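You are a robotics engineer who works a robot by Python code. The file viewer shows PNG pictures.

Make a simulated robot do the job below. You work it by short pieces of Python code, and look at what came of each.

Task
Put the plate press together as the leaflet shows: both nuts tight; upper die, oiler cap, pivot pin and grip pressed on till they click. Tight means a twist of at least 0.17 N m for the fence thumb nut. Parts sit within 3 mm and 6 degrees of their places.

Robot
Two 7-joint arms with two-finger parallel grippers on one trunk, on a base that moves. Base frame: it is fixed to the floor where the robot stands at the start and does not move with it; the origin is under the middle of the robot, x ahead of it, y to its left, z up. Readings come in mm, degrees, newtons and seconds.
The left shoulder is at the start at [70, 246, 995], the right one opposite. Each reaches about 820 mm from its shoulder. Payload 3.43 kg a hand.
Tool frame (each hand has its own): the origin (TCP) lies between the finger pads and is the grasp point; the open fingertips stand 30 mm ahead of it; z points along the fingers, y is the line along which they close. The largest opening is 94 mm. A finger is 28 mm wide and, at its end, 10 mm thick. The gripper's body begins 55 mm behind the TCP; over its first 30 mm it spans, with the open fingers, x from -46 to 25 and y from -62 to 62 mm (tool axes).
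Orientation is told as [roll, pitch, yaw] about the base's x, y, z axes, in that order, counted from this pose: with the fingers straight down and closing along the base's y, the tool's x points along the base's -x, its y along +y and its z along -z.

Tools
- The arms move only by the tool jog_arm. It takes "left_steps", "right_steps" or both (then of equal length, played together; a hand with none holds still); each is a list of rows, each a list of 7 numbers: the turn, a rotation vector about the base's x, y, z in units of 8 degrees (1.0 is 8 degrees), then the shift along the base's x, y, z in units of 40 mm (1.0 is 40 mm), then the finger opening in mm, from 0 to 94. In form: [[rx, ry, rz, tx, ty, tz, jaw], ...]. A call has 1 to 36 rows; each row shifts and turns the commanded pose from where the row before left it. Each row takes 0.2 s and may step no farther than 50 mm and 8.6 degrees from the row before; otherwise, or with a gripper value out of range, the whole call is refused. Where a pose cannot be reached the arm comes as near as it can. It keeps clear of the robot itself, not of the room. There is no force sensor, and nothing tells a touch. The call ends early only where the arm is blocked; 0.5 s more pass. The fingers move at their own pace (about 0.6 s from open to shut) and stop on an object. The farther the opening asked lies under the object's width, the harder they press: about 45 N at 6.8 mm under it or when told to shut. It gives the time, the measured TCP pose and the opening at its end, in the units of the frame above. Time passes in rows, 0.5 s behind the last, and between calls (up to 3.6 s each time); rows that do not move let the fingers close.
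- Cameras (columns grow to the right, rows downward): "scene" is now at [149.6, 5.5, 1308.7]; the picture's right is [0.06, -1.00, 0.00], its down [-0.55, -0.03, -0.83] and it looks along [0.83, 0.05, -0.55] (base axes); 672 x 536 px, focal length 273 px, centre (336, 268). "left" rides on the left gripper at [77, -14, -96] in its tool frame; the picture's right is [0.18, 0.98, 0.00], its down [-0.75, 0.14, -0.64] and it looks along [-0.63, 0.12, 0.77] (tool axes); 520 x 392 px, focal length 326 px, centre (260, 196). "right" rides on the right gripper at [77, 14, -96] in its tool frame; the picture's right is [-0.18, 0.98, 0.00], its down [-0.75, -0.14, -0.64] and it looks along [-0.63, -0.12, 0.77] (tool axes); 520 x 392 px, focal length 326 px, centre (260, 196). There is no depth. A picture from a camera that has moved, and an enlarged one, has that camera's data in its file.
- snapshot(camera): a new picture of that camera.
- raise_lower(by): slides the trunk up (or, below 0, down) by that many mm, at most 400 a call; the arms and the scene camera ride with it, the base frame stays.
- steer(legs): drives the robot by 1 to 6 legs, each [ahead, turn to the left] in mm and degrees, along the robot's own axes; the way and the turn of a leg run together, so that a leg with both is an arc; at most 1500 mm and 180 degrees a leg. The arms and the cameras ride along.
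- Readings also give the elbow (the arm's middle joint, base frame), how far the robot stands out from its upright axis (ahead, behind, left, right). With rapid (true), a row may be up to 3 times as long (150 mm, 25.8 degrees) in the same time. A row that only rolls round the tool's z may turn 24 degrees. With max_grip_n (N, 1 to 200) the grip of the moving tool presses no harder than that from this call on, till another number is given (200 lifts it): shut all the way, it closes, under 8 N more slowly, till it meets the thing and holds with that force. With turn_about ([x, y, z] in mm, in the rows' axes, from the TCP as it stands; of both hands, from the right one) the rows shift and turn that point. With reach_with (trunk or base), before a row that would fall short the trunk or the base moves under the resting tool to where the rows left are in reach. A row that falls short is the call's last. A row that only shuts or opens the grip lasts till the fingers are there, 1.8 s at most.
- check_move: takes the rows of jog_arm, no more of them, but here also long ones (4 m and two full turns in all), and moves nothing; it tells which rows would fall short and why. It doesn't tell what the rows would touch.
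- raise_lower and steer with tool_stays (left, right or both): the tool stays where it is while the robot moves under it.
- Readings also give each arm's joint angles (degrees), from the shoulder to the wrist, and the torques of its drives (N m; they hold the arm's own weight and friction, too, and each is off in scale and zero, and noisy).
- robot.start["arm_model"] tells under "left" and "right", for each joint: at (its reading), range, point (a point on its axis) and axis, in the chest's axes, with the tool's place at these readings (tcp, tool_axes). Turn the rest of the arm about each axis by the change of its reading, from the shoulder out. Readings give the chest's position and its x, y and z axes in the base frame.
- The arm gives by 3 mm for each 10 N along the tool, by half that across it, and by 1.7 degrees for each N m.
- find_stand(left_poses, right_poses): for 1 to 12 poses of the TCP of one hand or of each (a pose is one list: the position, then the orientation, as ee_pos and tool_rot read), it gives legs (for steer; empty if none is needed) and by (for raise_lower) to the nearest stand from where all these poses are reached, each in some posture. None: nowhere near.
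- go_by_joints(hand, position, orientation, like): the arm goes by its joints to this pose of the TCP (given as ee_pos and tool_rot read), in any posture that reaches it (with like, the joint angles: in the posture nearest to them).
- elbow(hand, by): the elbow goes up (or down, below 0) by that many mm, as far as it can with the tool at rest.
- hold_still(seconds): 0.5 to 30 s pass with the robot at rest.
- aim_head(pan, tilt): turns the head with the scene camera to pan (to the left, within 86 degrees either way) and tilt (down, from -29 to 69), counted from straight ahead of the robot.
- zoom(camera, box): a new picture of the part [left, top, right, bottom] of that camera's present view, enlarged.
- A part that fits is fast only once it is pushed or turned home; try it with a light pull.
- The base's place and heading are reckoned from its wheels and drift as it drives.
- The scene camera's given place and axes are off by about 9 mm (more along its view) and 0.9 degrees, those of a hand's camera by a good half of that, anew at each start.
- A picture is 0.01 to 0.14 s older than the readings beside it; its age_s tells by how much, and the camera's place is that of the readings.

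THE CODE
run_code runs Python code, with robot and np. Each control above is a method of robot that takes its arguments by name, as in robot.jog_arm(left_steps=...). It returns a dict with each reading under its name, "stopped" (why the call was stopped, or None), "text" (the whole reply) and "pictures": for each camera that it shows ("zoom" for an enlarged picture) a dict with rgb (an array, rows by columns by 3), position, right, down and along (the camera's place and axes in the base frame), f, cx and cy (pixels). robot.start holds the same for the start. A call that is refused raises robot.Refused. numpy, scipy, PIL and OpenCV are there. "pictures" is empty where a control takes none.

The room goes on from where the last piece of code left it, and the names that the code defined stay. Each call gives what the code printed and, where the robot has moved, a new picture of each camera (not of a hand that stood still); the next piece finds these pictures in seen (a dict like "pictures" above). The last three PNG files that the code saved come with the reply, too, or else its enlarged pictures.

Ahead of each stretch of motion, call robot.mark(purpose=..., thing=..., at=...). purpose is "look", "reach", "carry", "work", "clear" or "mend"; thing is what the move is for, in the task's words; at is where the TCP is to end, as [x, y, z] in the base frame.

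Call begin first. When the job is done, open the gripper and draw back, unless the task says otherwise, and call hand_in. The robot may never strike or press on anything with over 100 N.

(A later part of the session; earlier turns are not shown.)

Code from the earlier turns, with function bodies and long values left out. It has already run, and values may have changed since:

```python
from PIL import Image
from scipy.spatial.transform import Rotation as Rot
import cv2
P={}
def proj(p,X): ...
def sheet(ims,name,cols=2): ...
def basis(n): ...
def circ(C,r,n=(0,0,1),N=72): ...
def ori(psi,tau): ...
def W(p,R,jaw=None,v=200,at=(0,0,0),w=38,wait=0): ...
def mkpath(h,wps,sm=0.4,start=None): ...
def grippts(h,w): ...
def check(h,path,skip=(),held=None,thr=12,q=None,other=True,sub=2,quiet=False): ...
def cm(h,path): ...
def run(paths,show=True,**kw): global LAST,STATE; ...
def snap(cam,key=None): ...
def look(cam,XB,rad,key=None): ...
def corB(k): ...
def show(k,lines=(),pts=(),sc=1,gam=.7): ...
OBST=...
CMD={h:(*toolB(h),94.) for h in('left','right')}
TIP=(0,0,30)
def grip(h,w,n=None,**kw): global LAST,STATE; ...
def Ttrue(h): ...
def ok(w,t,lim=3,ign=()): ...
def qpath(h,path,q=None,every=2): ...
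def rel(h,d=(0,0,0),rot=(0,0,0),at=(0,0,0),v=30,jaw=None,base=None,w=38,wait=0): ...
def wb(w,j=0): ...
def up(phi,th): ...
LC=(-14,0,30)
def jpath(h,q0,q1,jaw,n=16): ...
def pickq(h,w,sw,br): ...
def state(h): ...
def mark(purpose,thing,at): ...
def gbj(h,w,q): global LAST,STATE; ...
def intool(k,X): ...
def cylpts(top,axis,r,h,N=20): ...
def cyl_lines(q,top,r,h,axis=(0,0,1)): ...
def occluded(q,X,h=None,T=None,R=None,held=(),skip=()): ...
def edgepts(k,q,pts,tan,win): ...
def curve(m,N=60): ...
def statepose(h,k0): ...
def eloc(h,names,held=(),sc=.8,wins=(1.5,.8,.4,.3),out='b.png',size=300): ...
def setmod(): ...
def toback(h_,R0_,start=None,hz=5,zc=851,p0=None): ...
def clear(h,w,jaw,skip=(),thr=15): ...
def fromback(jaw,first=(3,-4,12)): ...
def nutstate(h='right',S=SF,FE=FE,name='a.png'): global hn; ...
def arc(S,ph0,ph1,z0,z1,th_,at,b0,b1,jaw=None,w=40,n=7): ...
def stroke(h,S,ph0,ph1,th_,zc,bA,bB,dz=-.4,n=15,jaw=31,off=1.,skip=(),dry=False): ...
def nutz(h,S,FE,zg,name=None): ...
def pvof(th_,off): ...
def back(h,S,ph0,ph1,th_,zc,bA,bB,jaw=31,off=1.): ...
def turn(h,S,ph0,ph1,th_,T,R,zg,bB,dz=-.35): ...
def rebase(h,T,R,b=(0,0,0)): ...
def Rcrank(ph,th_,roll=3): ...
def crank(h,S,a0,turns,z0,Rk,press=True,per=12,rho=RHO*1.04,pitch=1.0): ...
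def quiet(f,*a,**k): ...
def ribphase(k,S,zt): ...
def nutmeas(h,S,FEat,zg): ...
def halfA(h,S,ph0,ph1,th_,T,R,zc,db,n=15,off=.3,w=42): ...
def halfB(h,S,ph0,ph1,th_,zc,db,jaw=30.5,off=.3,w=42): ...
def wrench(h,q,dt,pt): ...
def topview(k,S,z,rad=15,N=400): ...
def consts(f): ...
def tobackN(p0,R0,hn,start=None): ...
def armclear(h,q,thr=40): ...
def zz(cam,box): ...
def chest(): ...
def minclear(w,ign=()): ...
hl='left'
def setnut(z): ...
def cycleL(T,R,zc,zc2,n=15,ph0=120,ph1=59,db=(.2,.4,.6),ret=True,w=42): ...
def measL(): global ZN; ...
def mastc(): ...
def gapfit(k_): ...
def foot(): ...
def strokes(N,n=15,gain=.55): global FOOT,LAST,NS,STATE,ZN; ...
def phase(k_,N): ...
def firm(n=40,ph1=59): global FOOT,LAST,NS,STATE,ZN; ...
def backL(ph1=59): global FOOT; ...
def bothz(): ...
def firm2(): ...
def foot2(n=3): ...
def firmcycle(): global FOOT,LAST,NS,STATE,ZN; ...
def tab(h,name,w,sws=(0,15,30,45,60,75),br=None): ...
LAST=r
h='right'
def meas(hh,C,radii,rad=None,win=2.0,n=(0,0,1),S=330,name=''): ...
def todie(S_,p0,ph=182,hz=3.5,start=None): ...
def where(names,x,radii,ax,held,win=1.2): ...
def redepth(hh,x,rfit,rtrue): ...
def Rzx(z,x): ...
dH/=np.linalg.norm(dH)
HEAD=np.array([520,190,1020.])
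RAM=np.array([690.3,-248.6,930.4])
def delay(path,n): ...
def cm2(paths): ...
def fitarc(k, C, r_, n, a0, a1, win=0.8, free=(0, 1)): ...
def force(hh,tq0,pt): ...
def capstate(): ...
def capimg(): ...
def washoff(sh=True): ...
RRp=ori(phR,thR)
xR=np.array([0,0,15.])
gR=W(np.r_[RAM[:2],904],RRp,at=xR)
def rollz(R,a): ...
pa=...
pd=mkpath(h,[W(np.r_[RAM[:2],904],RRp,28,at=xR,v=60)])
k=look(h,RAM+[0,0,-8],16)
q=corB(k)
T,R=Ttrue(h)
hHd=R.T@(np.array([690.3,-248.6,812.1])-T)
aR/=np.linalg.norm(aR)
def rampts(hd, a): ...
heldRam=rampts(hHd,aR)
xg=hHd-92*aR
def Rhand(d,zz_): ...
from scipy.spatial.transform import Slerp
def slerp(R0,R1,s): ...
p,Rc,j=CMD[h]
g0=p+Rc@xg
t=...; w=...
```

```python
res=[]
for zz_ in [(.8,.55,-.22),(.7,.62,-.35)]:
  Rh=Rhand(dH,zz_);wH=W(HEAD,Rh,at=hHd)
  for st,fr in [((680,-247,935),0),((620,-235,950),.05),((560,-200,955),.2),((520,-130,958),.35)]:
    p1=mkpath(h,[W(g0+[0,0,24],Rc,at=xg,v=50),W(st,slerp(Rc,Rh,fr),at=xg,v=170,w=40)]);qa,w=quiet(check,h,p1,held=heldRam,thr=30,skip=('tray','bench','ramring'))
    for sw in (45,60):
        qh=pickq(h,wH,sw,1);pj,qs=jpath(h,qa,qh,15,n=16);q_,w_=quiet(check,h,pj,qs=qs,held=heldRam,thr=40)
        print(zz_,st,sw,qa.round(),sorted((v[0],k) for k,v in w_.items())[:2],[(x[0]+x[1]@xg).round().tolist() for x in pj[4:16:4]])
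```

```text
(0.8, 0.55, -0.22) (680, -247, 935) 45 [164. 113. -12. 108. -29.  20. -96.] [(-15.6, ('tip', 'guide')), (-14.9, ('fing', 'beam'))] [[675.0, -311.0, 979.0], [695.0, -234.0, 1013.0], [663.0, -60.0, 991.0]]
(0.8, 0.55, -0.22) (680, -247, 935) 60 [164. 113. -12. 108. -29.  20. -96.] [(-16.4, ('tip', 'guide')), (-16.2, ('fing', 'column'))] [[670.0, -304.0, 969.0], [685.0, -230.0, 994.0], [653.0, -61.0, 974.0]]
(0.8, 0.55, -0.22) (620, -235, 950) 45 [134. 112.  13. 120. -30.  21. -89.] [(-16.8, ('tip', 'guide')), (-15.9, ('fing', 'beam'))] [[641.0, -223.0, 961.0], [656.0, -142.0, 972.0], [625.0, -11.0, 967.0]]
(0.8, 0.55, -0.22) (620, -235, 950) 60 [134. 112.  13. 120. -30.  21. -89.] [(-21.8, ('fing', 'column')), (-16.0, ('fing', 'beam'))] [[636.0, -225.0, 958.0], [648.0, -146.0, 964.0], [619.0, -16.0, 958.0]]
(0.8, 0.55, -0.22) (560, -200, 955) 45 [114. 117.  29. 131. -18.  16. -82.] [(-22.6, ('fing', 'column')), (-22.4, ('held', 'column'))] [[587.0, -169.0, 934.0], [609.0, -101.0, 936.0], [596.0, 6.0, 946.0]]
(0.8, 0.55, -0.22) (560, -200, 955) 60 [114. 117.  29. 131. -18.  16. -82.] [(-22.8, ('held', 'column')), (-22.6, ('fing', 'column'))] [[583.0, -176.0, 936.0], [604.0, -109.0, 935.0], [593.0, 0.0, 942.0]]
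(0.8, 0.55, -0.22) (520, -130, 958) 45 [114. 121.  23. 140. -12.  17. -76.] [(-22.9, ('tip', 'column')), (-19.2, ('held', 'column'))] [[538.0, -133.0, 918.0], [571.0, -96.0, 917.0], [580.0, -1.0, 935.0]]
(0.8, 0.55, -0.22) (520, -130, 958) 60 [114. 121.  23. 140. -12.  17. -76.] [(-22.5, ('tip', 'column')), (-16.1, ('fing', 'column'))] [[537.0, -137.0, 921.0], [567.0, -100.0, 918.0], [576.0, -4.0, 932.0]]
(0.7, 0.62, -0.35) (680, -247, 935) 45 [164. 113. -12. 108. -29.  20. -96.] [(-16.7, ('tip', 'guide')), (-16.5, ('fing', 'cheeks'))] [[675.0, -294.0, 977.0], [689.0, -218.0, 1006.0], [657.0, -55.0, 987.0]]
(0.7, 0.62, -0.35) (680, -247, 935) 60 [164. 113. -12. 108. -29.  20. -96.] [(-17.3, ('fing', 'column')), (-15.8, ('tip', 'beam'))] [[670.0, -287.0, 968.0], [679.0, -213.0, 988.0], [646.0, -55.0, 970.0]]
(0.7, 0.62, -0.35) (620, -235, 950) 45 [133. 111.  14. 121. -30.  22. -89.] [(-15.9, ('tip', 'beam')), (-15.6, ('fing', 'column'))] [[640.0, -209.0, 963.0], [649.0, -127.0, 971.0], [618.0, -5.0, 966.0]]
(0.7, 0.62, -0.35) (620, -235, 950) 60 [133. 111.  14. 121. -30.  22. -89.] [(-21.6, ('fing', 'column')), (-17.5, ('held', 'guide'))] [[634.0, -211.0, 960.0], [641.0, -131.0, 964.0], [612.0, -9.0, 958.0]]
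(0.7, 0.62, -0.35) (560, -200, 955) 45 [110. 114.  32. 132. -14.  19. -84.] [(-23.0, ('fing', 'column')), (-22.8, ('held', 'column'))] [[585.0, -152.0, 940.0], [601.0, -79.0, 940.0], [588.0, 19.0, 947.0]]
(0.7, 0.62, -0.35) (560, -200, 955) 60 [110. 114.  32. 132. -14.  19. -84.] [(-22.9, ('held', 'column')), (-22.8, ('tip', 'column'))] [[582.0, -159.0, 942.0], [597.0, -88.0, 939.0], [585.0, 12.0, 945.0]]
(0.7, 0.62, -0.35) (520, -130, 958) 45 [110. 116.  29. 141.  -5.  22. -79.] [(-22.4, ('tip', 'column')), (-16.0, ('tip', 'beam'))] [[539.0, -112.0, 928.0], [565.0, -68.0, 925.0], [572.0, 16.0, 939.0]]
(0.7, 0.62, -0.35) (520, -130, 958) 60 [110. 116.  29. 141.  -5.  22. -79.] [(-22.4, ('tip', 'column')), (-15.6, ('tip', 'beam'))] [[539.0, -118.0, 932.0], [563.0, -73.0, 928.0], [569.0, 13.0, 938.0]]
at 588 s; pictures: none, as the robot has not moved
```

```python
Rh=Rhand(dH,(.7,.62,-.35));wH=W(HEAD,Rh,at=hHd,v=110,w=40);gH=wH['p']+Rh@xg
for st in [(686,-248,929),(640,-240,945)]:
  p1=mkpath(h,[W(g0+[0,0,24],Rc,at=xg,v=50),W(st,Rc,at=xg,v=150)]);qa,w=quiet(check,h,p1,held=heldRam,thr=30,skip=('tray','bench','ramring'))
  for mid,fr in [((520,-130,965),.4),((490,-70,965),.55),((470,-20,965),.7)]:
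    wm=W(mid,slerp(Rc,Rh,fr),at=xg)
    for sw in (45,65):
        try: qm=pickq(h,wm,sw,1)
        except IndexError: print(mid,sw,'none');continue
        pj,qs=jpath(h,qa,qm,15,n=16);q_,w_=quiet(check,h,pj,qs=qs,held=heldRam,thr=40,skip=('ramring',))
        p2=mkpath(h,[W([487,10,960],slerp(Rc,Rh,.75),at=xg,v=180,w=40),W(gH+[-14,-30,0],slerp(Rc,Rh,.95),at=xg,v=160,w=40),wH],start=wb(wm,0));qe,w2=quiet(check,h,p2,q=qm,held=heldRam,thr=40)
        print(st,mid,sw,qm.round(),minclear(w_),[(x[0]+x[1]@xg).round().tolist() for x in pj[4:16:4]],'|',qe.round(),minclear(w2))
```

```text
(686, -248, 929) (520, -130, 965) 45 [161.  65. -35. 141. -64.  41.   6.] (27.3, ('held', 'tray')) [[661.0, -213.0, 946.0], [623.0, -180.0, 955.0], [575.0, -152.0, 960.0]] | [170. 139. -37. 126.  11.  13. -29.] (32.4, ('tip', 'guide'))
(686, -248, 929) (520, -130, 965) 65 [ 35. 103.  98. 141. -47.  26. -15.] (23.3, ('held', 'tray')) [[627.0, -286.0, 935.0], [588.0, -279.0, 954.0], [560.0, -222.0, 964.0]] | [ 32.  58.  98. 126. -63.  29.  58.] (32.4, ('tip', 'guide'))
(686, -248, 929) (490, -70, 965) 45 [146.  64. -23. 145. -68.  47.  24.] (5.4, ('held', 'column')) [[655.0, -215.0, 946.0], [614.0, -170.0, 956.0], [559.0, -119.0, 960.0]] | [ 82.  47.  45. 126. -73.  58.  76.] (18.5, ('elbow', 'shelf'))
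(490, -70, 965) 65 none
(686, -248, 929) (470, -20, 965) 45 [128.  60.  -8. 145. -76.  55.  44.] (-5.4, ('held', 'column')) [[652.0, -228.0, 945.0], [613.0, -175.0, 956.0], [555.0, -100.0, 959.0]] | [ 88.  42.  39. 126. -73.  63.  78.] (27.0, ('elbow', 'shelf'))
(686, -248, 929) (470, -20, 965) 65 [139.  79. -16. 145. -69.  37.  35.] (-7.4, ('held', 'column')) [[650.0, -201.0, 938.0], [603.0, -144.0, 944.0], [543.0, -81.0, 951.0]] | [169. 140. -37. 126.  12.  13. -31.] (32.4, ('tip', 'guide'))
(640, -240, 945) (520, -130, 965) 45 [161.  65. -35. 141. -64.  41.   6.] (11.2, ('held', 'column')) [[628.0, -177.0, 956.0], [598.0, -139.0, 959.0], [560.0, -124.0, 960.0]] | [170. 139. -37. 126.  11.  13. -29.] (32.4, ('tip', 'guide'))
(640, -240, 945) (520, -130, 965) 65 [ 35. 103.  98. 141. -47.  26. -15.] (99, None) [[602.0, -260.0, 954.0], [575.0, -246.0, 964.0], [551.0, -199.0, 967.0]] | [ 32.  58.  98. 126. -63.  29.  58.] (32.4, ('tip', 'guide'))
(640, -240, 945) (490, -70, 965) 45 [146.  64. -23. 145. -68.  47.  24.] (-2.1, ('held', 'column')) [[623.0, -177.0, 957.0], [589.0, -127.0, 961.0], [543.0, -91.0, 962.0]] | [ 82.  47.  45. 126. -73.  58.  76.] (18.5, ('elbow', 'shelf'))
(490, -70, 965) 65 none
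(640, -240, 945) (470, -20, 965) 45 [128.  60.  -8. 145. -76.  55.  44.] (-6.6, ('held', 'column')) [[621.0, -187.0, 956.0], [588.0, -128.0, 960.0], [537.0, -71.0, 962.0]] | [ 88.  42.  39. 126. -73.  63.  78.] (27.0, ('elbow', 'shelf'))
(640, -240, 945) (470, -20, 965) 65 [139.  79. -16. 145. -69.  37.  35.] (-7.2, ('held', 'column')) [[617.0, -173.0, 951.0], [579.0, -113.0, 955.0], [529.0, -61.0, 958.0]] | [169. 140. -37. 126.  12.  13. -31.] (32.4, ('tip', 'guide'))
at 588 s; pictures: none, as the robot has not moved
```

```python
p1=mkpath(h,[W(g0+[0,0,24],Rc,at=xg,v=50),W((684,-248,934),Rc,at=xg,v=100)]);qa,w=quiet(check,h,p1,held=heldRam,thr=30,skip=('tray','bench','ramring'))
rng=np.random.default_rng(1);res=[]
for i in range(60):
    mid=np.array([rng.uniform(455,510),rng.uniform(-130,-20),rng.uniform(910,950)]);fr=rng.uniform(.5,.85);sw=rng.uniform(25,50)
    wm=W(mid,slerp(Rc,Rh,fr),at=xg)
    try: qm=pickq(h,wm,sw,1)
    except IndexError: continue
    if qm[3]>139: continue
    pj,qs=jpath(h,qa,qm,15,n=12);q_,w_=quiet(check,h,pj,qs=qs,held=heldRam,thr=40,skip=('ramring','tray','bench'),other=False)
    res.append((minclear(w_),mid.round(),round(fr,2),round(sw),qm.round()))
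for r_ in sorted(res,key=lambda x:-x[0][0])[:8]:
    wm=W(r_[1],slerp(Rc,Rh,r_[2]),at=xg);qm=pickq(h,wm,r_[3],1)
    p2=mkpath(h,[W([490,30,948],slerp(Rc,Rh,max(.88,r_[2])),at=xg,v=180,w=40),W(gH+[-14,-25,-2],Rh,at=xg,v=160,w=40),wH],start=wb(wm,0));qe,w2=quiet(check,h,p2,q=qm,held=heldRam,thr=40);print(r_,'|',qe.round(),minclear(w2))
```

```text
((30.4, ('elbow', 'shelf')), array([ 481., -120.,  935.]), 0.72, 26, array([ 141.,   62.,  -29.,  132., -105.,   54.,   73.])) | [ 86.  44.  41. 126. -73.  61.  77.] (20.4, ('elbow', 'shelf'))
((30.2, ('elbow', 'shelf')), array([ 488., -126.,  927.]), 0.74, 29, array([ 141.,   65.,  -28.,  128., -110.,   52.,   80.])) | [ 86.  44.  41. 126. -73.  61.  77.] (18.3, ('elbow', 'shelf'))
((28.8, ('elbow', 'shelf')), array([ 505., -126.,  931.]), 0.66, 27, array([138.,  59., -23., 130., -98.,  53.,  66.])) | [ 87.  42.  39. 126. -73.  63.  78.] (19.0, ('elbow', 'shelf'))
((25.0, ('held', 'lever')), array([ 493., -110.,  926.]), 0.5, 32, array([135.,  60., -20., 137., -78.,  54.,  25.])) | [ 87.  43.  40. 126. -73.  62.  78.] (18.0, ('elbow', 'shelf'))
((20.8, ('held', 'w2H')), array([ 480., -115.,  926.]), 0.57, 32, array([142.,  64., -28., 136., -88.,  50.,  40.])) | [ 85.  45.  42. 126. -73.  60.  77.] (19.0, ('elbow', 'shelf'))
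((20.8, ('held', 'w2H')), array([ 483., -128.,  930.]), 0.84, 32, array([ 145.,   71.,  -32.,  125., -122.,   52.,  100.])) | [170. 139. -37. 126.  11.  13. -29.] (33.9, ('fing', 'guide'))
((20.6, ('held', 'lever')), array([ 494., -100.,  915.]), 0.52, 29, array([127.,  57., -13., 135., -78.,  59.,  26.])) | [ 90.  40.  37. 126. -73.  65.  79.] (27.5, ('elbow', 'shelf'))
((18.5, ('held', 'column')), array([507., -92., 940.]), 0.52, 29, array([133.,  52., -15., 138., -74.,  58.,  30.])) | [ 90.  40.  37. 126. -73.  65.  79.] (30.8, ('elbow', 'shelf'))
at 588 s; pictures: none, as the robot has not moved
```

```python
wm=W((494,-108,924),slerp(Rc,Rh,.54),at=xg);qm=pickq(h,wm,28,1);t=cm(h,p1)
mark('carry','ram',wH['p']);r=run({h:p1},show=False,max_grip_n=40)
qa=np.array(LAST['right_joint angles']);pj,qs=jpath(h,qa,qm,15,n=16);q_,w_=check(h,pj,qs=qs,held=heldRam,thr=30,skip=('ramring',))
k=look('scene',[685,-248,880],70);sheet([show(k,sc=1.2)],'a.png',cols=1)
if minclear(w_)[0]>12 and LAST['right_grip_width']>13:
    gbj(h,wm,qm)
    p2=mkpath(h,[W([488,20,945],slerp(Rc,Rh,.85),at=xg,v=180,w=40),W(gH+[-14,-25,-2],Rh,at=xg,v=160,w=40),wH]);qe,w2=check(h,p2,held=heldRam,thr=35);t=cm(h,p2)
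    if ok(w2,t,lim=12): run({h:p2})
```

```text
every row is in reach
right 16 rows; ik err 0.0 q [132.  57. -19. 136. -82.  56.  34.] elbow [ 327. -350. 1329.] | close: [((26.3, 14), ('elbow', 'shelf')), ((28.2, 9), ('held', 'ldieH')), ((29.5, 15), ('held', 'lever'))]
t 592.8 None
right cmd [ 484.4 -116.4  931.4] [142.2  29.1  59.4] err cam [-2.4  1.1  0.3] ee [-1.1  1.4 -0. ] [-0.1 -0.3 -0.2] grip 15.1 q [133, 58, -19, 136, -81, 56, 33] elbow [ 324. -348. 1326.]
right 12 rows; ik err 0.1 q [ 89.  41.  38. 126. -73.  64.  79.] elbow [ 422. -274. 1221.] | close: [((23.2, 5), ('elbow', 'shelf')), ((33.8, 10), ('tip', 'guide')), ((33.8, 12), ('fing', 'guide'))]
every row is in reach
t 595.7 chest z 1249.6
right cmd [520.3 112.2 958.1] [ 56.6 -79.2  34.8] err cam [-0.5  0.7 -1.6] ee [-1.2  1.6 -2.6] [0.1 0.1 0. ] grip 15.1 q [89, 40, 37, 126, -73, 65, 79] elbow [ 425. -271. 1222.]
at 596 s; pictures: scene, right, a.png
```

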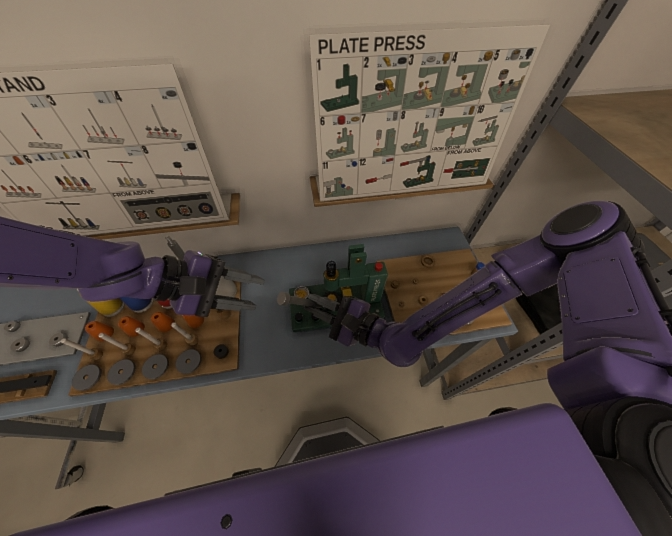

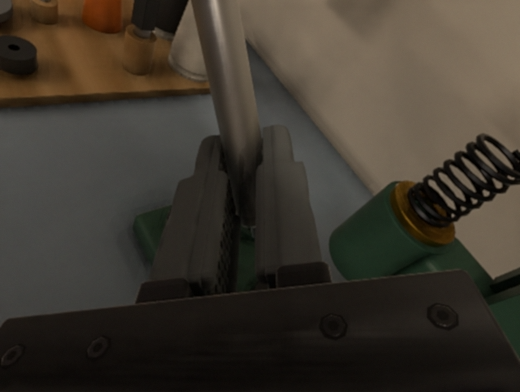

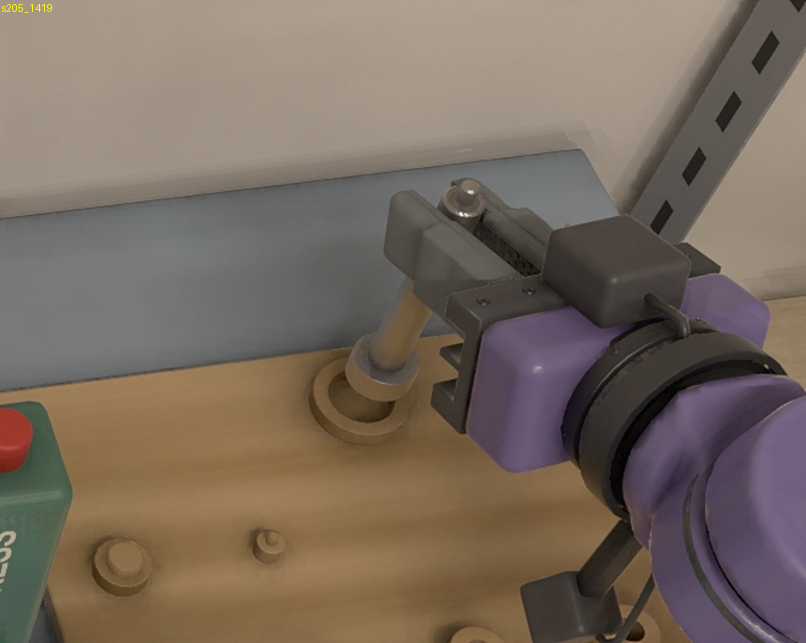

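```python
TL,RL=eloc(hl,['bwP0','nutF0','nutF1','boss0','guideB','bd1P','bd2P'],out='b.png')
TR,RR=Ttrue(h);HD_=TR+RR@hHd;dd=RR@aR;print(HD_,dd)
def ramlines(q,hd,a,rh=12.5,th=12,L=118.3,rs=7.9,rt=3.3,lt=6.5): return cyl_lines(q,hd,rh,th,a)+cyl_lines(q,hd-th*a,rs,L-lt-th,a)+cyl_lines(q,hd-(L-lt)*a,rt,lt,a)
k=look(hl,HD_-25*dd,45);k2=look('scene',HD_-50*dd,70)
sheet([show(k,sc=1.3,lines=ramlines(corB(k),HD_,dd)),show(k2,sc=1,lines=ramlines(corB(k2),HD_,dd))],'a.png');sheet([show(snap(hl),sc=1.3)],'c.png',cols=1)
```

```text
left eloc true-cmd [ 0.92 -1.24 -1.32] [-0.3   0.03  0.27] prior chi2 19.9 {'bwP0': (43, 0.1), 'nutF0': (59, 0.08), 'nutF1': (38, 0.04), 'boss0': (15, 0.04), 'guideB': (29, 0.11), 'bd1P': (58, 0.07), 'bd2P': (30, 0.14)}
[ 519.6   190.61 1018.49] [-0.1   0.72  0.69]
at 596 s; pictures: b.png, a.png, c.png
```

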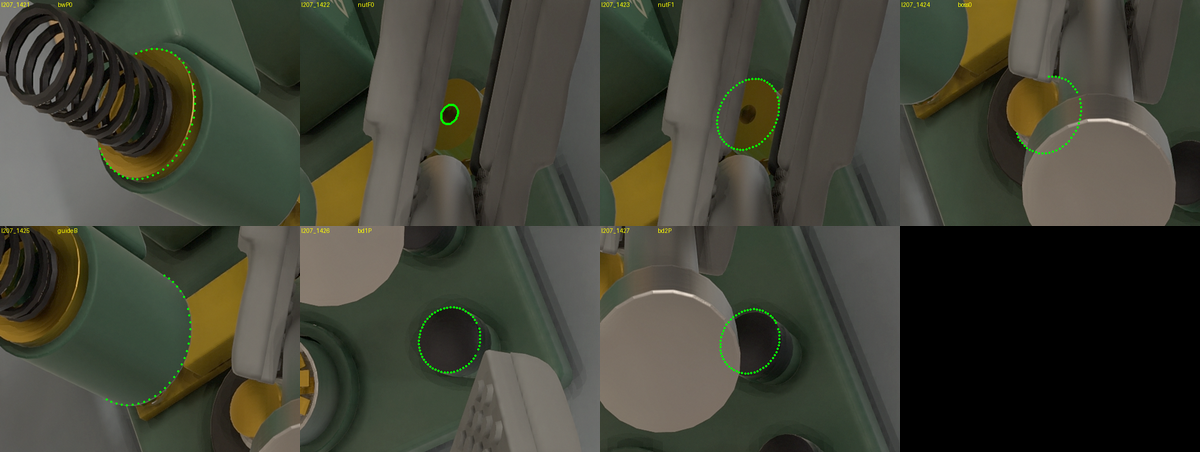

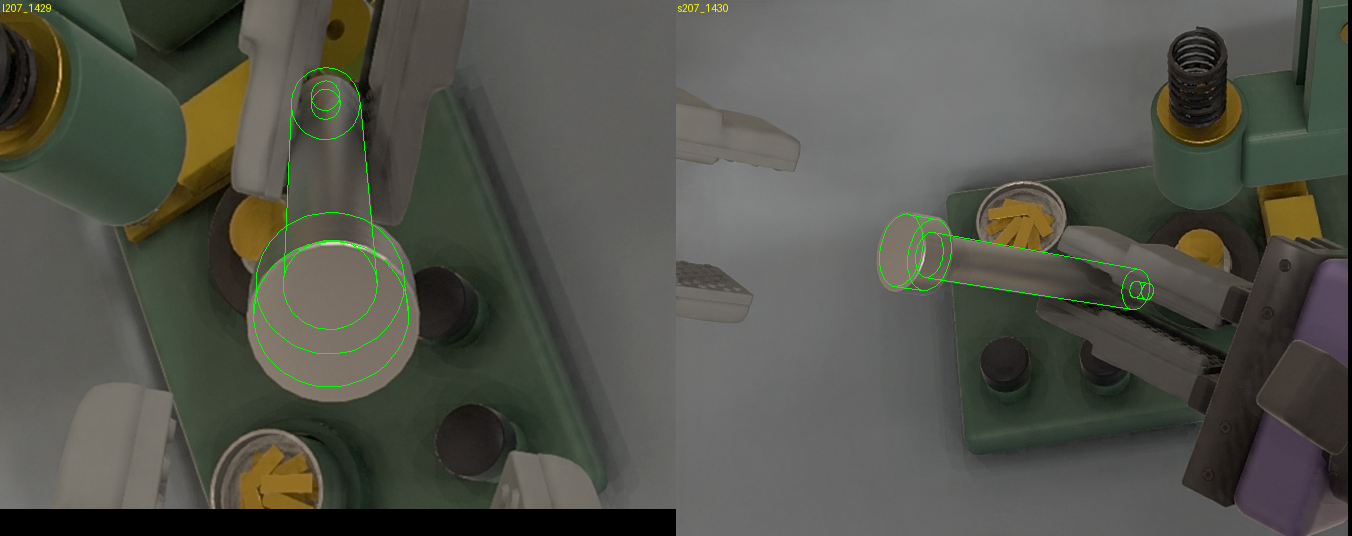

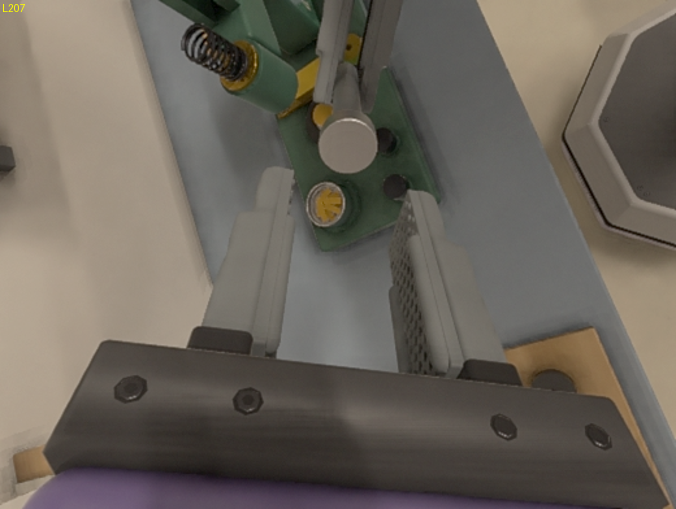

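```python
def fitcyl(keys,hd,a,segs,free=('x','y','z','a','b'),radii=True,win=1.5,verbose=True,prior=3):
    """segs: list of (kind,s0,s1,r): 'c' circle at depth s0 (front half or all), 's' silhouettes between depths; a points to the head"""
    from scipy.optimize import least_squares
    hd=np.array(hd,float);a=np.array(a,float);b1,b2=basis(a)[:2];rr0=np.array([s[3] for s in segs],float)
    def model(x,q,sg,i):
        H=hd+x[:3];A=a+np.radians(x[3])*b1+np.radians(x[4])*b2;A/=np.linalg.norm(A);r_=rr0[i]+x[5+i]
        if sg[0]=='c':
            pts=circ(H-sg[1]*A,r_,A,48)[:48];nr=(pts-(H-sg[1]*A))/r_;return pts,np.cross(A,nr)
        ss=np.linspace(sg[1],sg[2],20);c_=H-ss[:,None]*A;d=c_-q['position'];dp=d-(d@A)[:,None]*A;D=np.linalg.norm(dp,axis=1,keepdims=True);u=dp/D;sd=np.cross(u,A);k_=r_/D;cs=np.sqrt(1-k_**2)
        return np.vstack([c_+r_*(cs*sd-k_*u),c_+r_*(-cs*sd-k_*u)]),np.tile(A,(40,1))
    x=np.zeros(5+len(segs));qs={k_:corB(k_) for k_,_ in keys}
    for wi in (win,win/2,win/4):
        obs=[]
        for k_,ids in keys:
            q=qs[k_];g=cv2.GaussianBlur(P[k_]['rgb'].astype(np.float32),(0,0),1.)
            for i in ids:
                pts,tn=model(x,q,segs[i],i);uv=proj(q,pts);t2=proj(q,pts+.1*tn)-uv;t2/=np.linalg.norm(t2,axis=1,keepdims=True)+1e-9;n2=np.stack([-t2[:,1],t2[:,0]],1);pxmm=q['f']/np.linalg.norm(pts-q['position'],axis=1)
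                s=np.linspace(-1,1,41)[None]*np.maximum(wi*pxmm,1.5)[:,None];S_=(uv[:,None]+s[...,None]*n2[:,None]).astype(np.float32);st=cv2.remap(g,S_[...,0],S_[...,1],cv2.INTER_LINEAR);gr=np.linalg.norm(np.gradient(st,axis=1),axis=2);j=gr.argmax(1)
                okk=(j>0)&(j<40)&(uv[:,0]>3)&(uv[:,1]>3)&(uv[:,0]<g.shape[1]-3)&(uv[:,1]<g.shape[0]-3);obs.append((k_,i,uv+s[np.arange(len(j)),j][:,None]*n2,n2,pxmm,okk))
        def res(x): return np.concatenate([((((proj(qs[k_],model(x,qs[k_],segs[i],i)[0])-e)*n2).sum(1)/pm)/.08)[o] for k_,i,e,n2,pm,o in obs]+[x[:3]/prior,x[3:5]/2,x[5:]/(1. if radii else .02)])
        sol=least_squares(res,x,loss='soft_l1');x=sol.x
    A=a+np.radians(x[3])*b1+np.radians(x[4])*b2;A/=np.linalg.norm(A)
    if verbose: print('fit',(hd+x[:3]).round(2),A.round(4),(rr0+x[5:]).round(2),'med %.2f'%np.median(np.abs(sol.fun)))
    return hd+x[:3],A,rr0+x[5:]
try: eloc('scene',['bwP0','bd1P','bd2P','guideB'],out=None)
except Exception as e: print('scene eloc',repr(e))
k=look(hl,HD_-20*dd,32);k2=look('scene',HD_-30*dd,45)
Hf,Af,rf=fitcyl([(k,[0,1]),(k2,[0,1])],HD_+[0,0,0],dd,[('c',0,0,13.5),('s',28,65,7.9)],win=2.5)
sheet([show(k,sc=1.3,lines=ramlines(corB(k),Hf,Af,rf[0],9.5,rs=rf[1])),show(k2,sc=1,lines=ramlines(corB(k2),Hf,Af,rf[0],9.5,rs=rf[1]))],'a.png');print('in left tool',RL.T@(Hf-TL),RL.T@Af)
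```

```text
scene eloc KeyError('scene')
fit [ 520.48  191.09 1016.4 ] [-0.11  0.71  0.7 ] [13.97  8.09] med 1.04
in left tool [-2.11  3.11 89.84] [ 0.02 -0.01 -1.  ]
at 596 s; pictures: a.png
```

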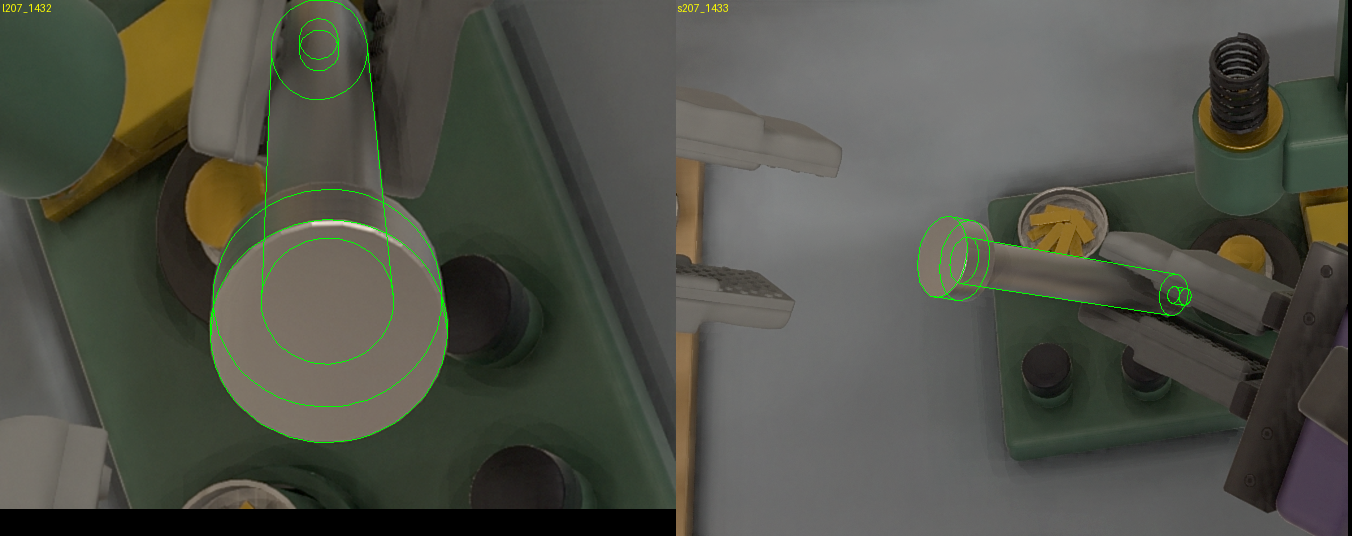

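```python
import inspect
np.set_printoptions(precision=3,suppress=True)
ks=snap('scene'); kl=snap('left'); kr=snap('right')
Image.fromarray(P[ks]['rgb']).save('a.png')
im1=show(kl,ramlines(corB(kl),Hf,Af,14,10.5)); 
k2=look('scene',np.array([520,170,1000.]),130); im2=show(k2,ramlines(corB(k2),Hf,Af,14,10.5))
print(type(im1),im1.size,im2.size)
im1.save('b.png'); im2.save('c.png')
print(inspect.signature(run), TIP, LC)
```

```text
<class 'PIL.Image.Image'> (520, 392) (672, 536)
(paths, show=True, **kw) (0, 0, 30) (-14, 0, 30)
at 596 s; pictures: a.png, b.png, c.png
```

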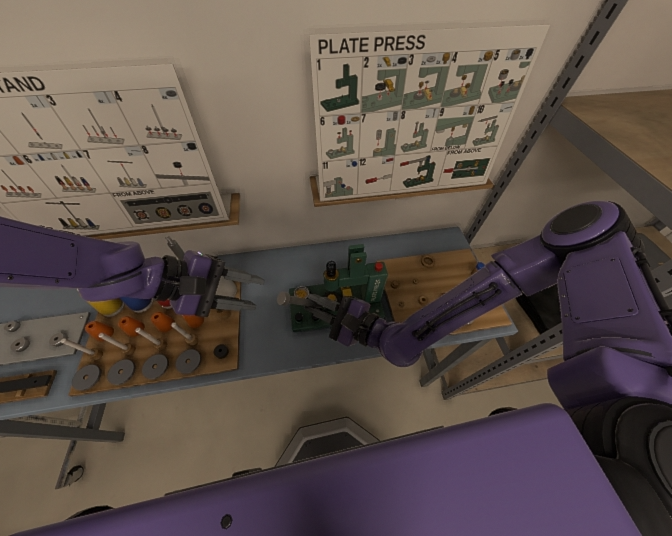

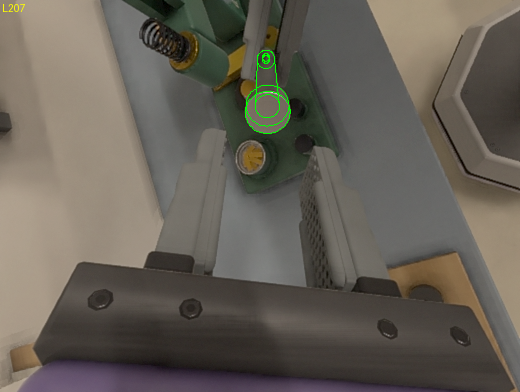

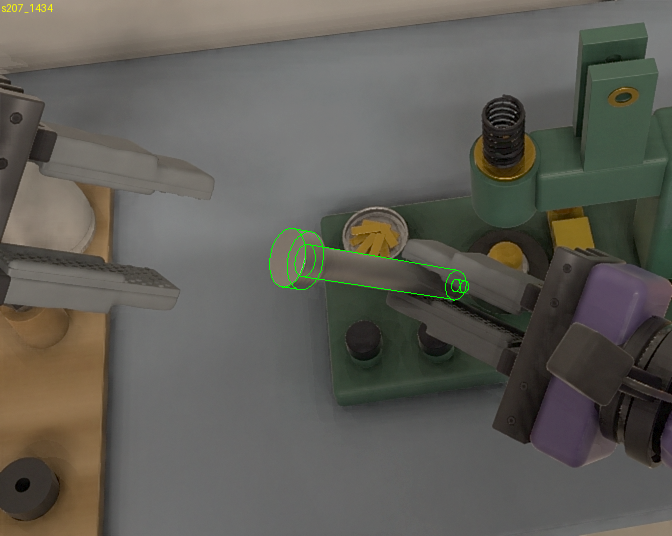

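```python
a=zz('scene',[365,105,505,165]); Image.fromarray(a).save('a.png')
b=zz('scene',[315,145,500,205]); Image.fromarray(b).save('b.png')
```

```text
at 596 s; pictures: a.png, b.png
```

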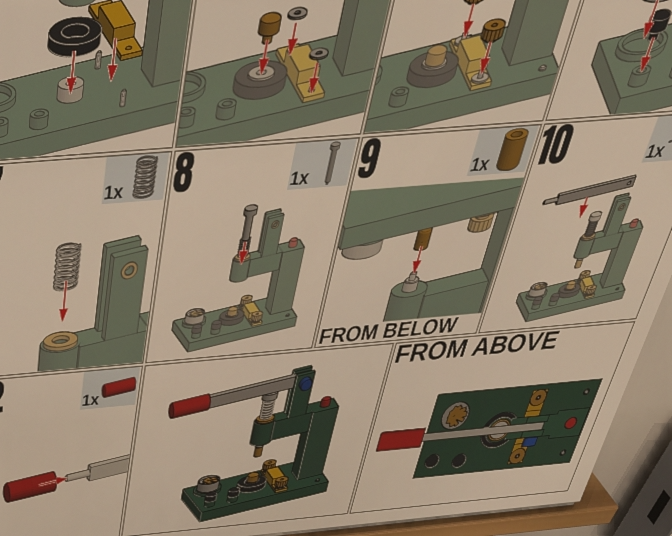

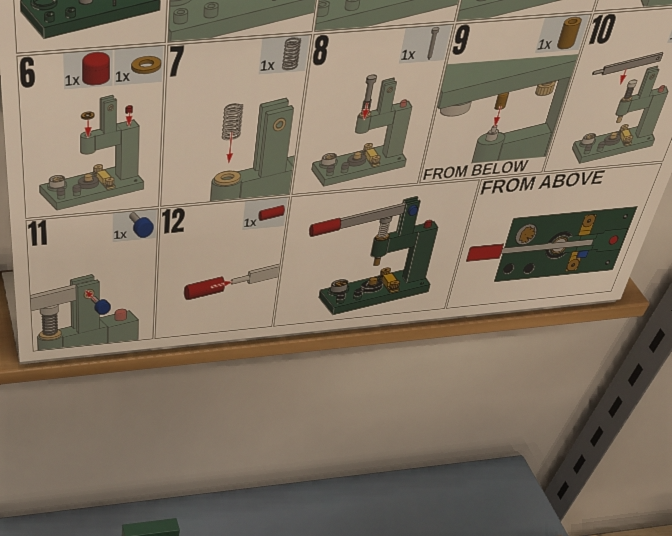

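```python
hl='left'
d=RL@np.array([-2.1,3.1,73.8]); print(d)
dlat=RL@np.array([-2.1,3.1,45.])
w1=rel(hl,dlat,v=90,jaw=40); w2=rel(hl,d,v=45,jaw=38)
pl=mkpath(hl,[w1,w2]); q,w=check(hl,pl); t=cm(hl,pl)
print(len(pl),q.round(),minclear(w))
```

```text
[  6.884 -50.765 -53.254]
left 8 rows; ik err 0.3 q [142.   7.  13. 125.  86. -38. -11.] elbow [ 370.  424. 1458.] | close: []
every row is in reach
9 [142.   7.  13. 125.  86. -38. -11.] (99, None)
at 596 s; pictures: scene
```

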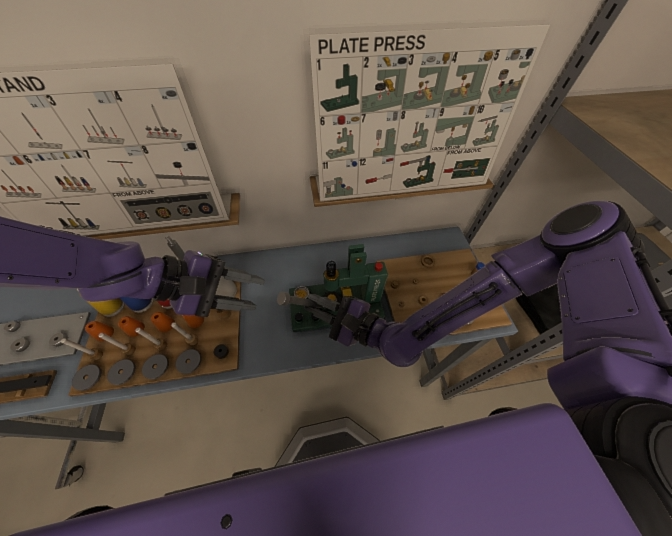

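```python
mark('reach','ram (hand-over to the left hand)',w2['p'])
run({hl:pl})
kl=snap('left'); kz=look(hl,Hf-8*Af,30); kss=look('scene',Hf-30*Af,70)
H2,A2,r2=fitcyl([(kz,[0,1])],Hf,Af,[('c',0,0,14.),('c',10.5,10.5,14.)],win=2,radii=False)
xh=intool(kz,H2); print('head in tool',xh, intool(kz,H2-50*A2))
show(kz,ramlines(corB(kz),H2,A2,14,10.5)).save('a.png'); show(kss,ramlines(corB(kss),Hf,Af,14,10.5)).save('b.png')
```

```text
t 597.8 chest z 1248.8
left cmd [ 517.9  203.9 1028.7] [237.9 -38.9 -34.1] err cam [ 0.8 -1.9 -1.2] ee [-0.2 -1.4 -1.7] [-0.4 -0.   0.3] grip 38.3 q [141, 8, 14, 125, 87, -37, -13] elbow [ 372.  425. 1455.]
fit [ 520.03  190.95 1020.25] [-0.105  0.718  0.688] [13.69 14.02] med 1.12
head in tool [ 1.689 -1.605 13.08 ] [ 1.442 -1.47  63.079]
at 598 s; pictures: scene, left, a.png, b.png
```

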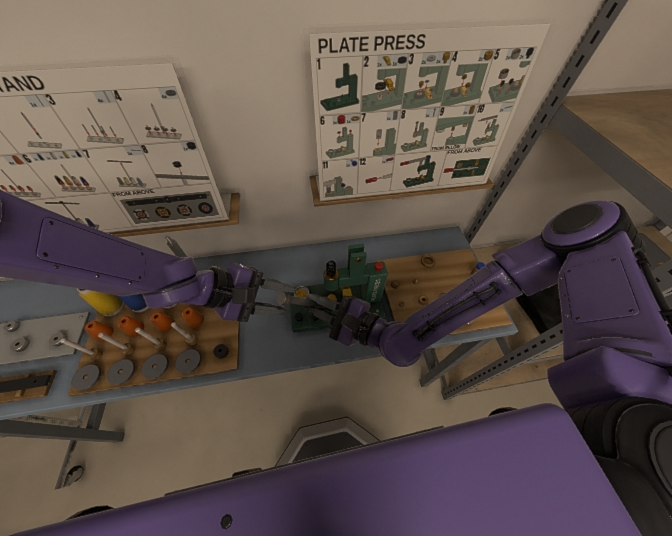

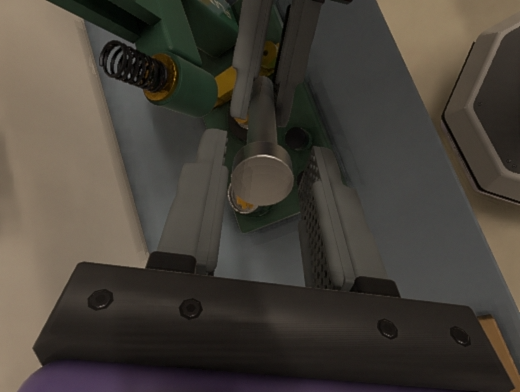

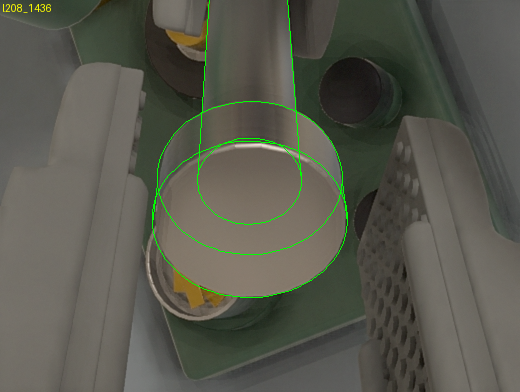

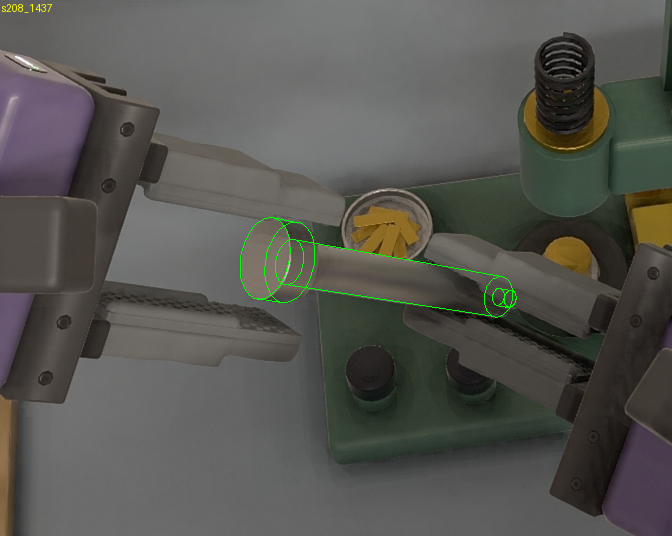

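```python
R_=CMD[hl][1]
w=rel(hl,R_@np.array([0.5,-1.3,0]),v=20,jaw=30)
p=mkpath(hl,[w]); 
p=[p[0],(w['p'],w['R'],30.),(w['p'],w['R'],0.)]
tqL0=np.array(LAST['left_joint torques']);tqR0=np.array(LAST['right_joint torques'])
run({hl:p},max_grip_n=45)
print(LAST['left_grip_width'],LAST['right_grip_width'])
kz=look(hl,Hf-8*Af,30); kss=look('scene',Hf-30*Af,70)
show(kz).save('a.png'); show(kss).save('b.png')
```

```text
t 598.3 chest z 1248.8
left cmd [ 518.5  203.  1029.7] [237.9 -38.9 -34.1] err cam [ 1.2 -1.5 -1.5] ee [ 0.6 -1.1 -1.5] [-0.4  0.   0.2] grip 27.2 q [141, 8, 14, 125, 87, -37, -12] elbow [ 371.  426. 1457.]
27.2 15.1
at 598 s; pictures: scene, left, a.png, b.png
```

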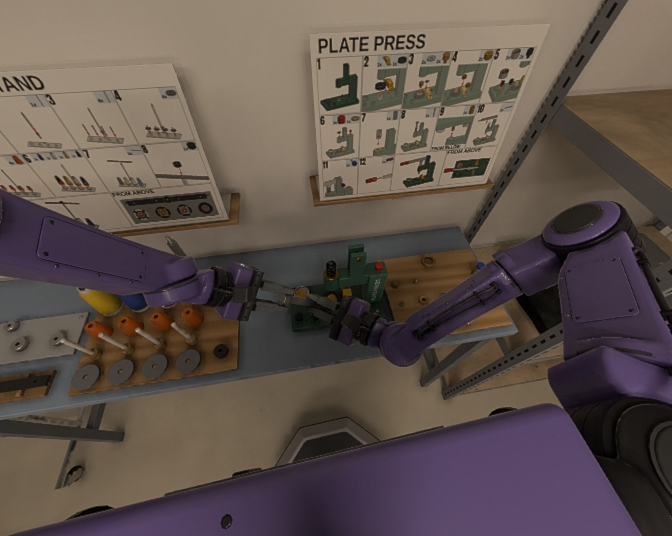

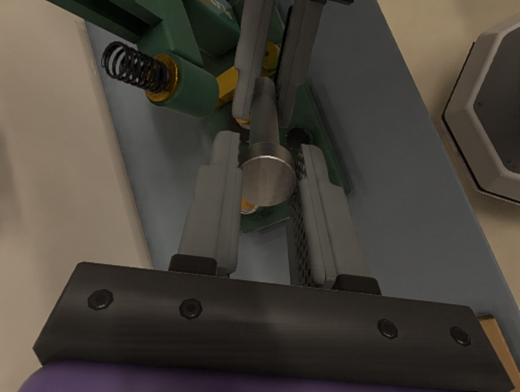

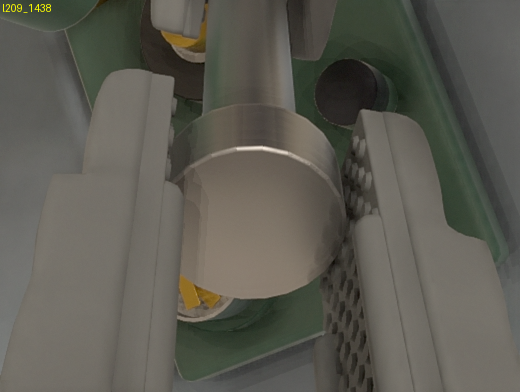

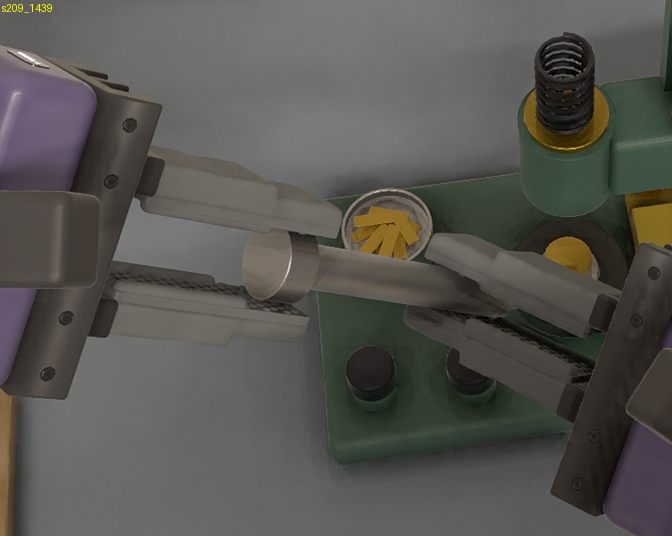

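```python
for a in [(195,80),(180,90),(0,0),(225,0)]:
    print(a, ori(*a).T.round(2).tolist())
print('up',up(195,100).T.round(2).tolist())
for k in ['die','lever','blk1','blk2','grip','pin','tray','bench','plate','ramring','shelf','guide','springP','ldieP','fenceP','fenceBlk']: print(k,OBST[k])
print({k:(v.min(0),v.max(0)) for k,v in grippts(h,30).items()})
print([ (j['range']) for j in robot.start['arm_model']['right']['joints']] if 'joints' in robot.start['arm_model']['right'] else robot.start['arm_model']['right'])
kd=look('scene',np.array([530,-305,820.]),75); show(kd).save('a.png')
```

```text
(195, 80) [[-0.17, -0.04, -0.98], [-0.26, 0.97, 0.0], [0.95, 0.25, -0.17]]
(180, 90) [[-0.0, 0.0, -1.0], [0.0, 1.0, 0.0], [1.0, -0.0, -0.0]]
(0, 0) [[1.0, 0.0, 0.0], [0.0, -1.0, 0.0], [-0.0, -0.0, -1.0]]
(225, 0) [[-0.71, -0.71, 0.0], [-0.71, 0.71, 0.0], [-0.0, -0.0, -1.0]]
up [[-0.17, -0.04, 0.98], [0.26, -0.97, 0.0], [0.95, 0.25, 0.17]]
die ('c', 533.6, -307.3, 7.5, 812, 830)
lever ('b', [469, -290, 812.8], [483, -62, 844])
blk1 ('b', [490, -278, 812.8], [528, -266, 823])
blk2 ('b', [490, -356, 812.8], [528, -343, 823])
grip ('c', np.float64(553.0702784094815), np.float64(-360.2501776285088), 15, 812.1, np.float64(880.7975778096293))
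pin ('c', np.float64(625.6517719552057), np.float64(-377.51181555340065), 11, 812.1, np.float64(858.7390068969349))
tray ('b', [455, -405, 800], [722, -88, 812.1])
bench ('b', [441, -420, 760], [830, 1100, 800])
plate ('b', [531, -62, 800], [657, 195, 821.95])
ramring ('c', 690.3, -248.6, 21, 812.1, 826)
shelf ('b', [350, -1400, 0], [830, -440, 2000])
guide ('c', 594, 75.55, 20, 921, 965)
springP ('c', np.float64(594.1448812765674), np.float64(76.32385731056942), 11.7, 968.5, 1005.4)
ldieP ('c', 594, 75.55, 10.6, 835.9, 848.5)
fenceP ('b', [536, 17.7, 822.1], [652, 41.7, 826.1])
fenceBlk ('b', [568.3, 17.7, 822.1], [619.6, 41.7, 839.1])
{'body': (array([ -37.,  -48., -145.]), array([ 37.,  48., -55.])), 'conn': (array([ -46.,  -14., -104.]), array([-25.,  14., -66.])), 'cam': (array([  35.  ,   -1.52, -130.  ]), array([105.055,  32.726, -87.01 ])), 'tip': (array([-14., -25.,  12.]), array([14., 25., 30.])), 'fing': (array([-14., -30., -70.]), array([14., 30., 12.]))}
{'at': [169.6, 36.14, 34.31, 120.17, -10.14, -90.32, 71.98], 'range': [[-66.0, 170.0], [-23.0, 147.0], [-147.0, 147.0], [2.0, 144.0], [-164.0, 164.0], [-164.0, 164.0], [-172.0, 172.0]], 'point': [[69.9, -177.1, 0.1], [69.9, -246.3, 0.1], [82.6, -297.5, 69.1], [138.0, -403.5, 235.3], [227.6, -338.0, 232.1], [382.5, -181.1, 176.3], [382.5, -181.1, 121.3]], 'axis': [[0.0, -1.0, 0.0], [0.9836, 0.0, -0.1804], [0.1457, -0.5897, 0.7943], [-0.4665, 0.6671, 0.5808], [0.681, 0.6899, -0.2454], [0.8243, -0.2664, -0.4995], [0.0008, 0.0001, -1.0]], 'slides': [False, False, False, False, False, False, False], 'tcp': [382.7, -181.1, -13.7], 'tool_axes': [[-1.0, -0.0017, -0.0008], [-0.0017, 1.0, 0.0001], [0.0008, 0.0001, -1.0]]}
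at 598 s; pictures: a.png
```

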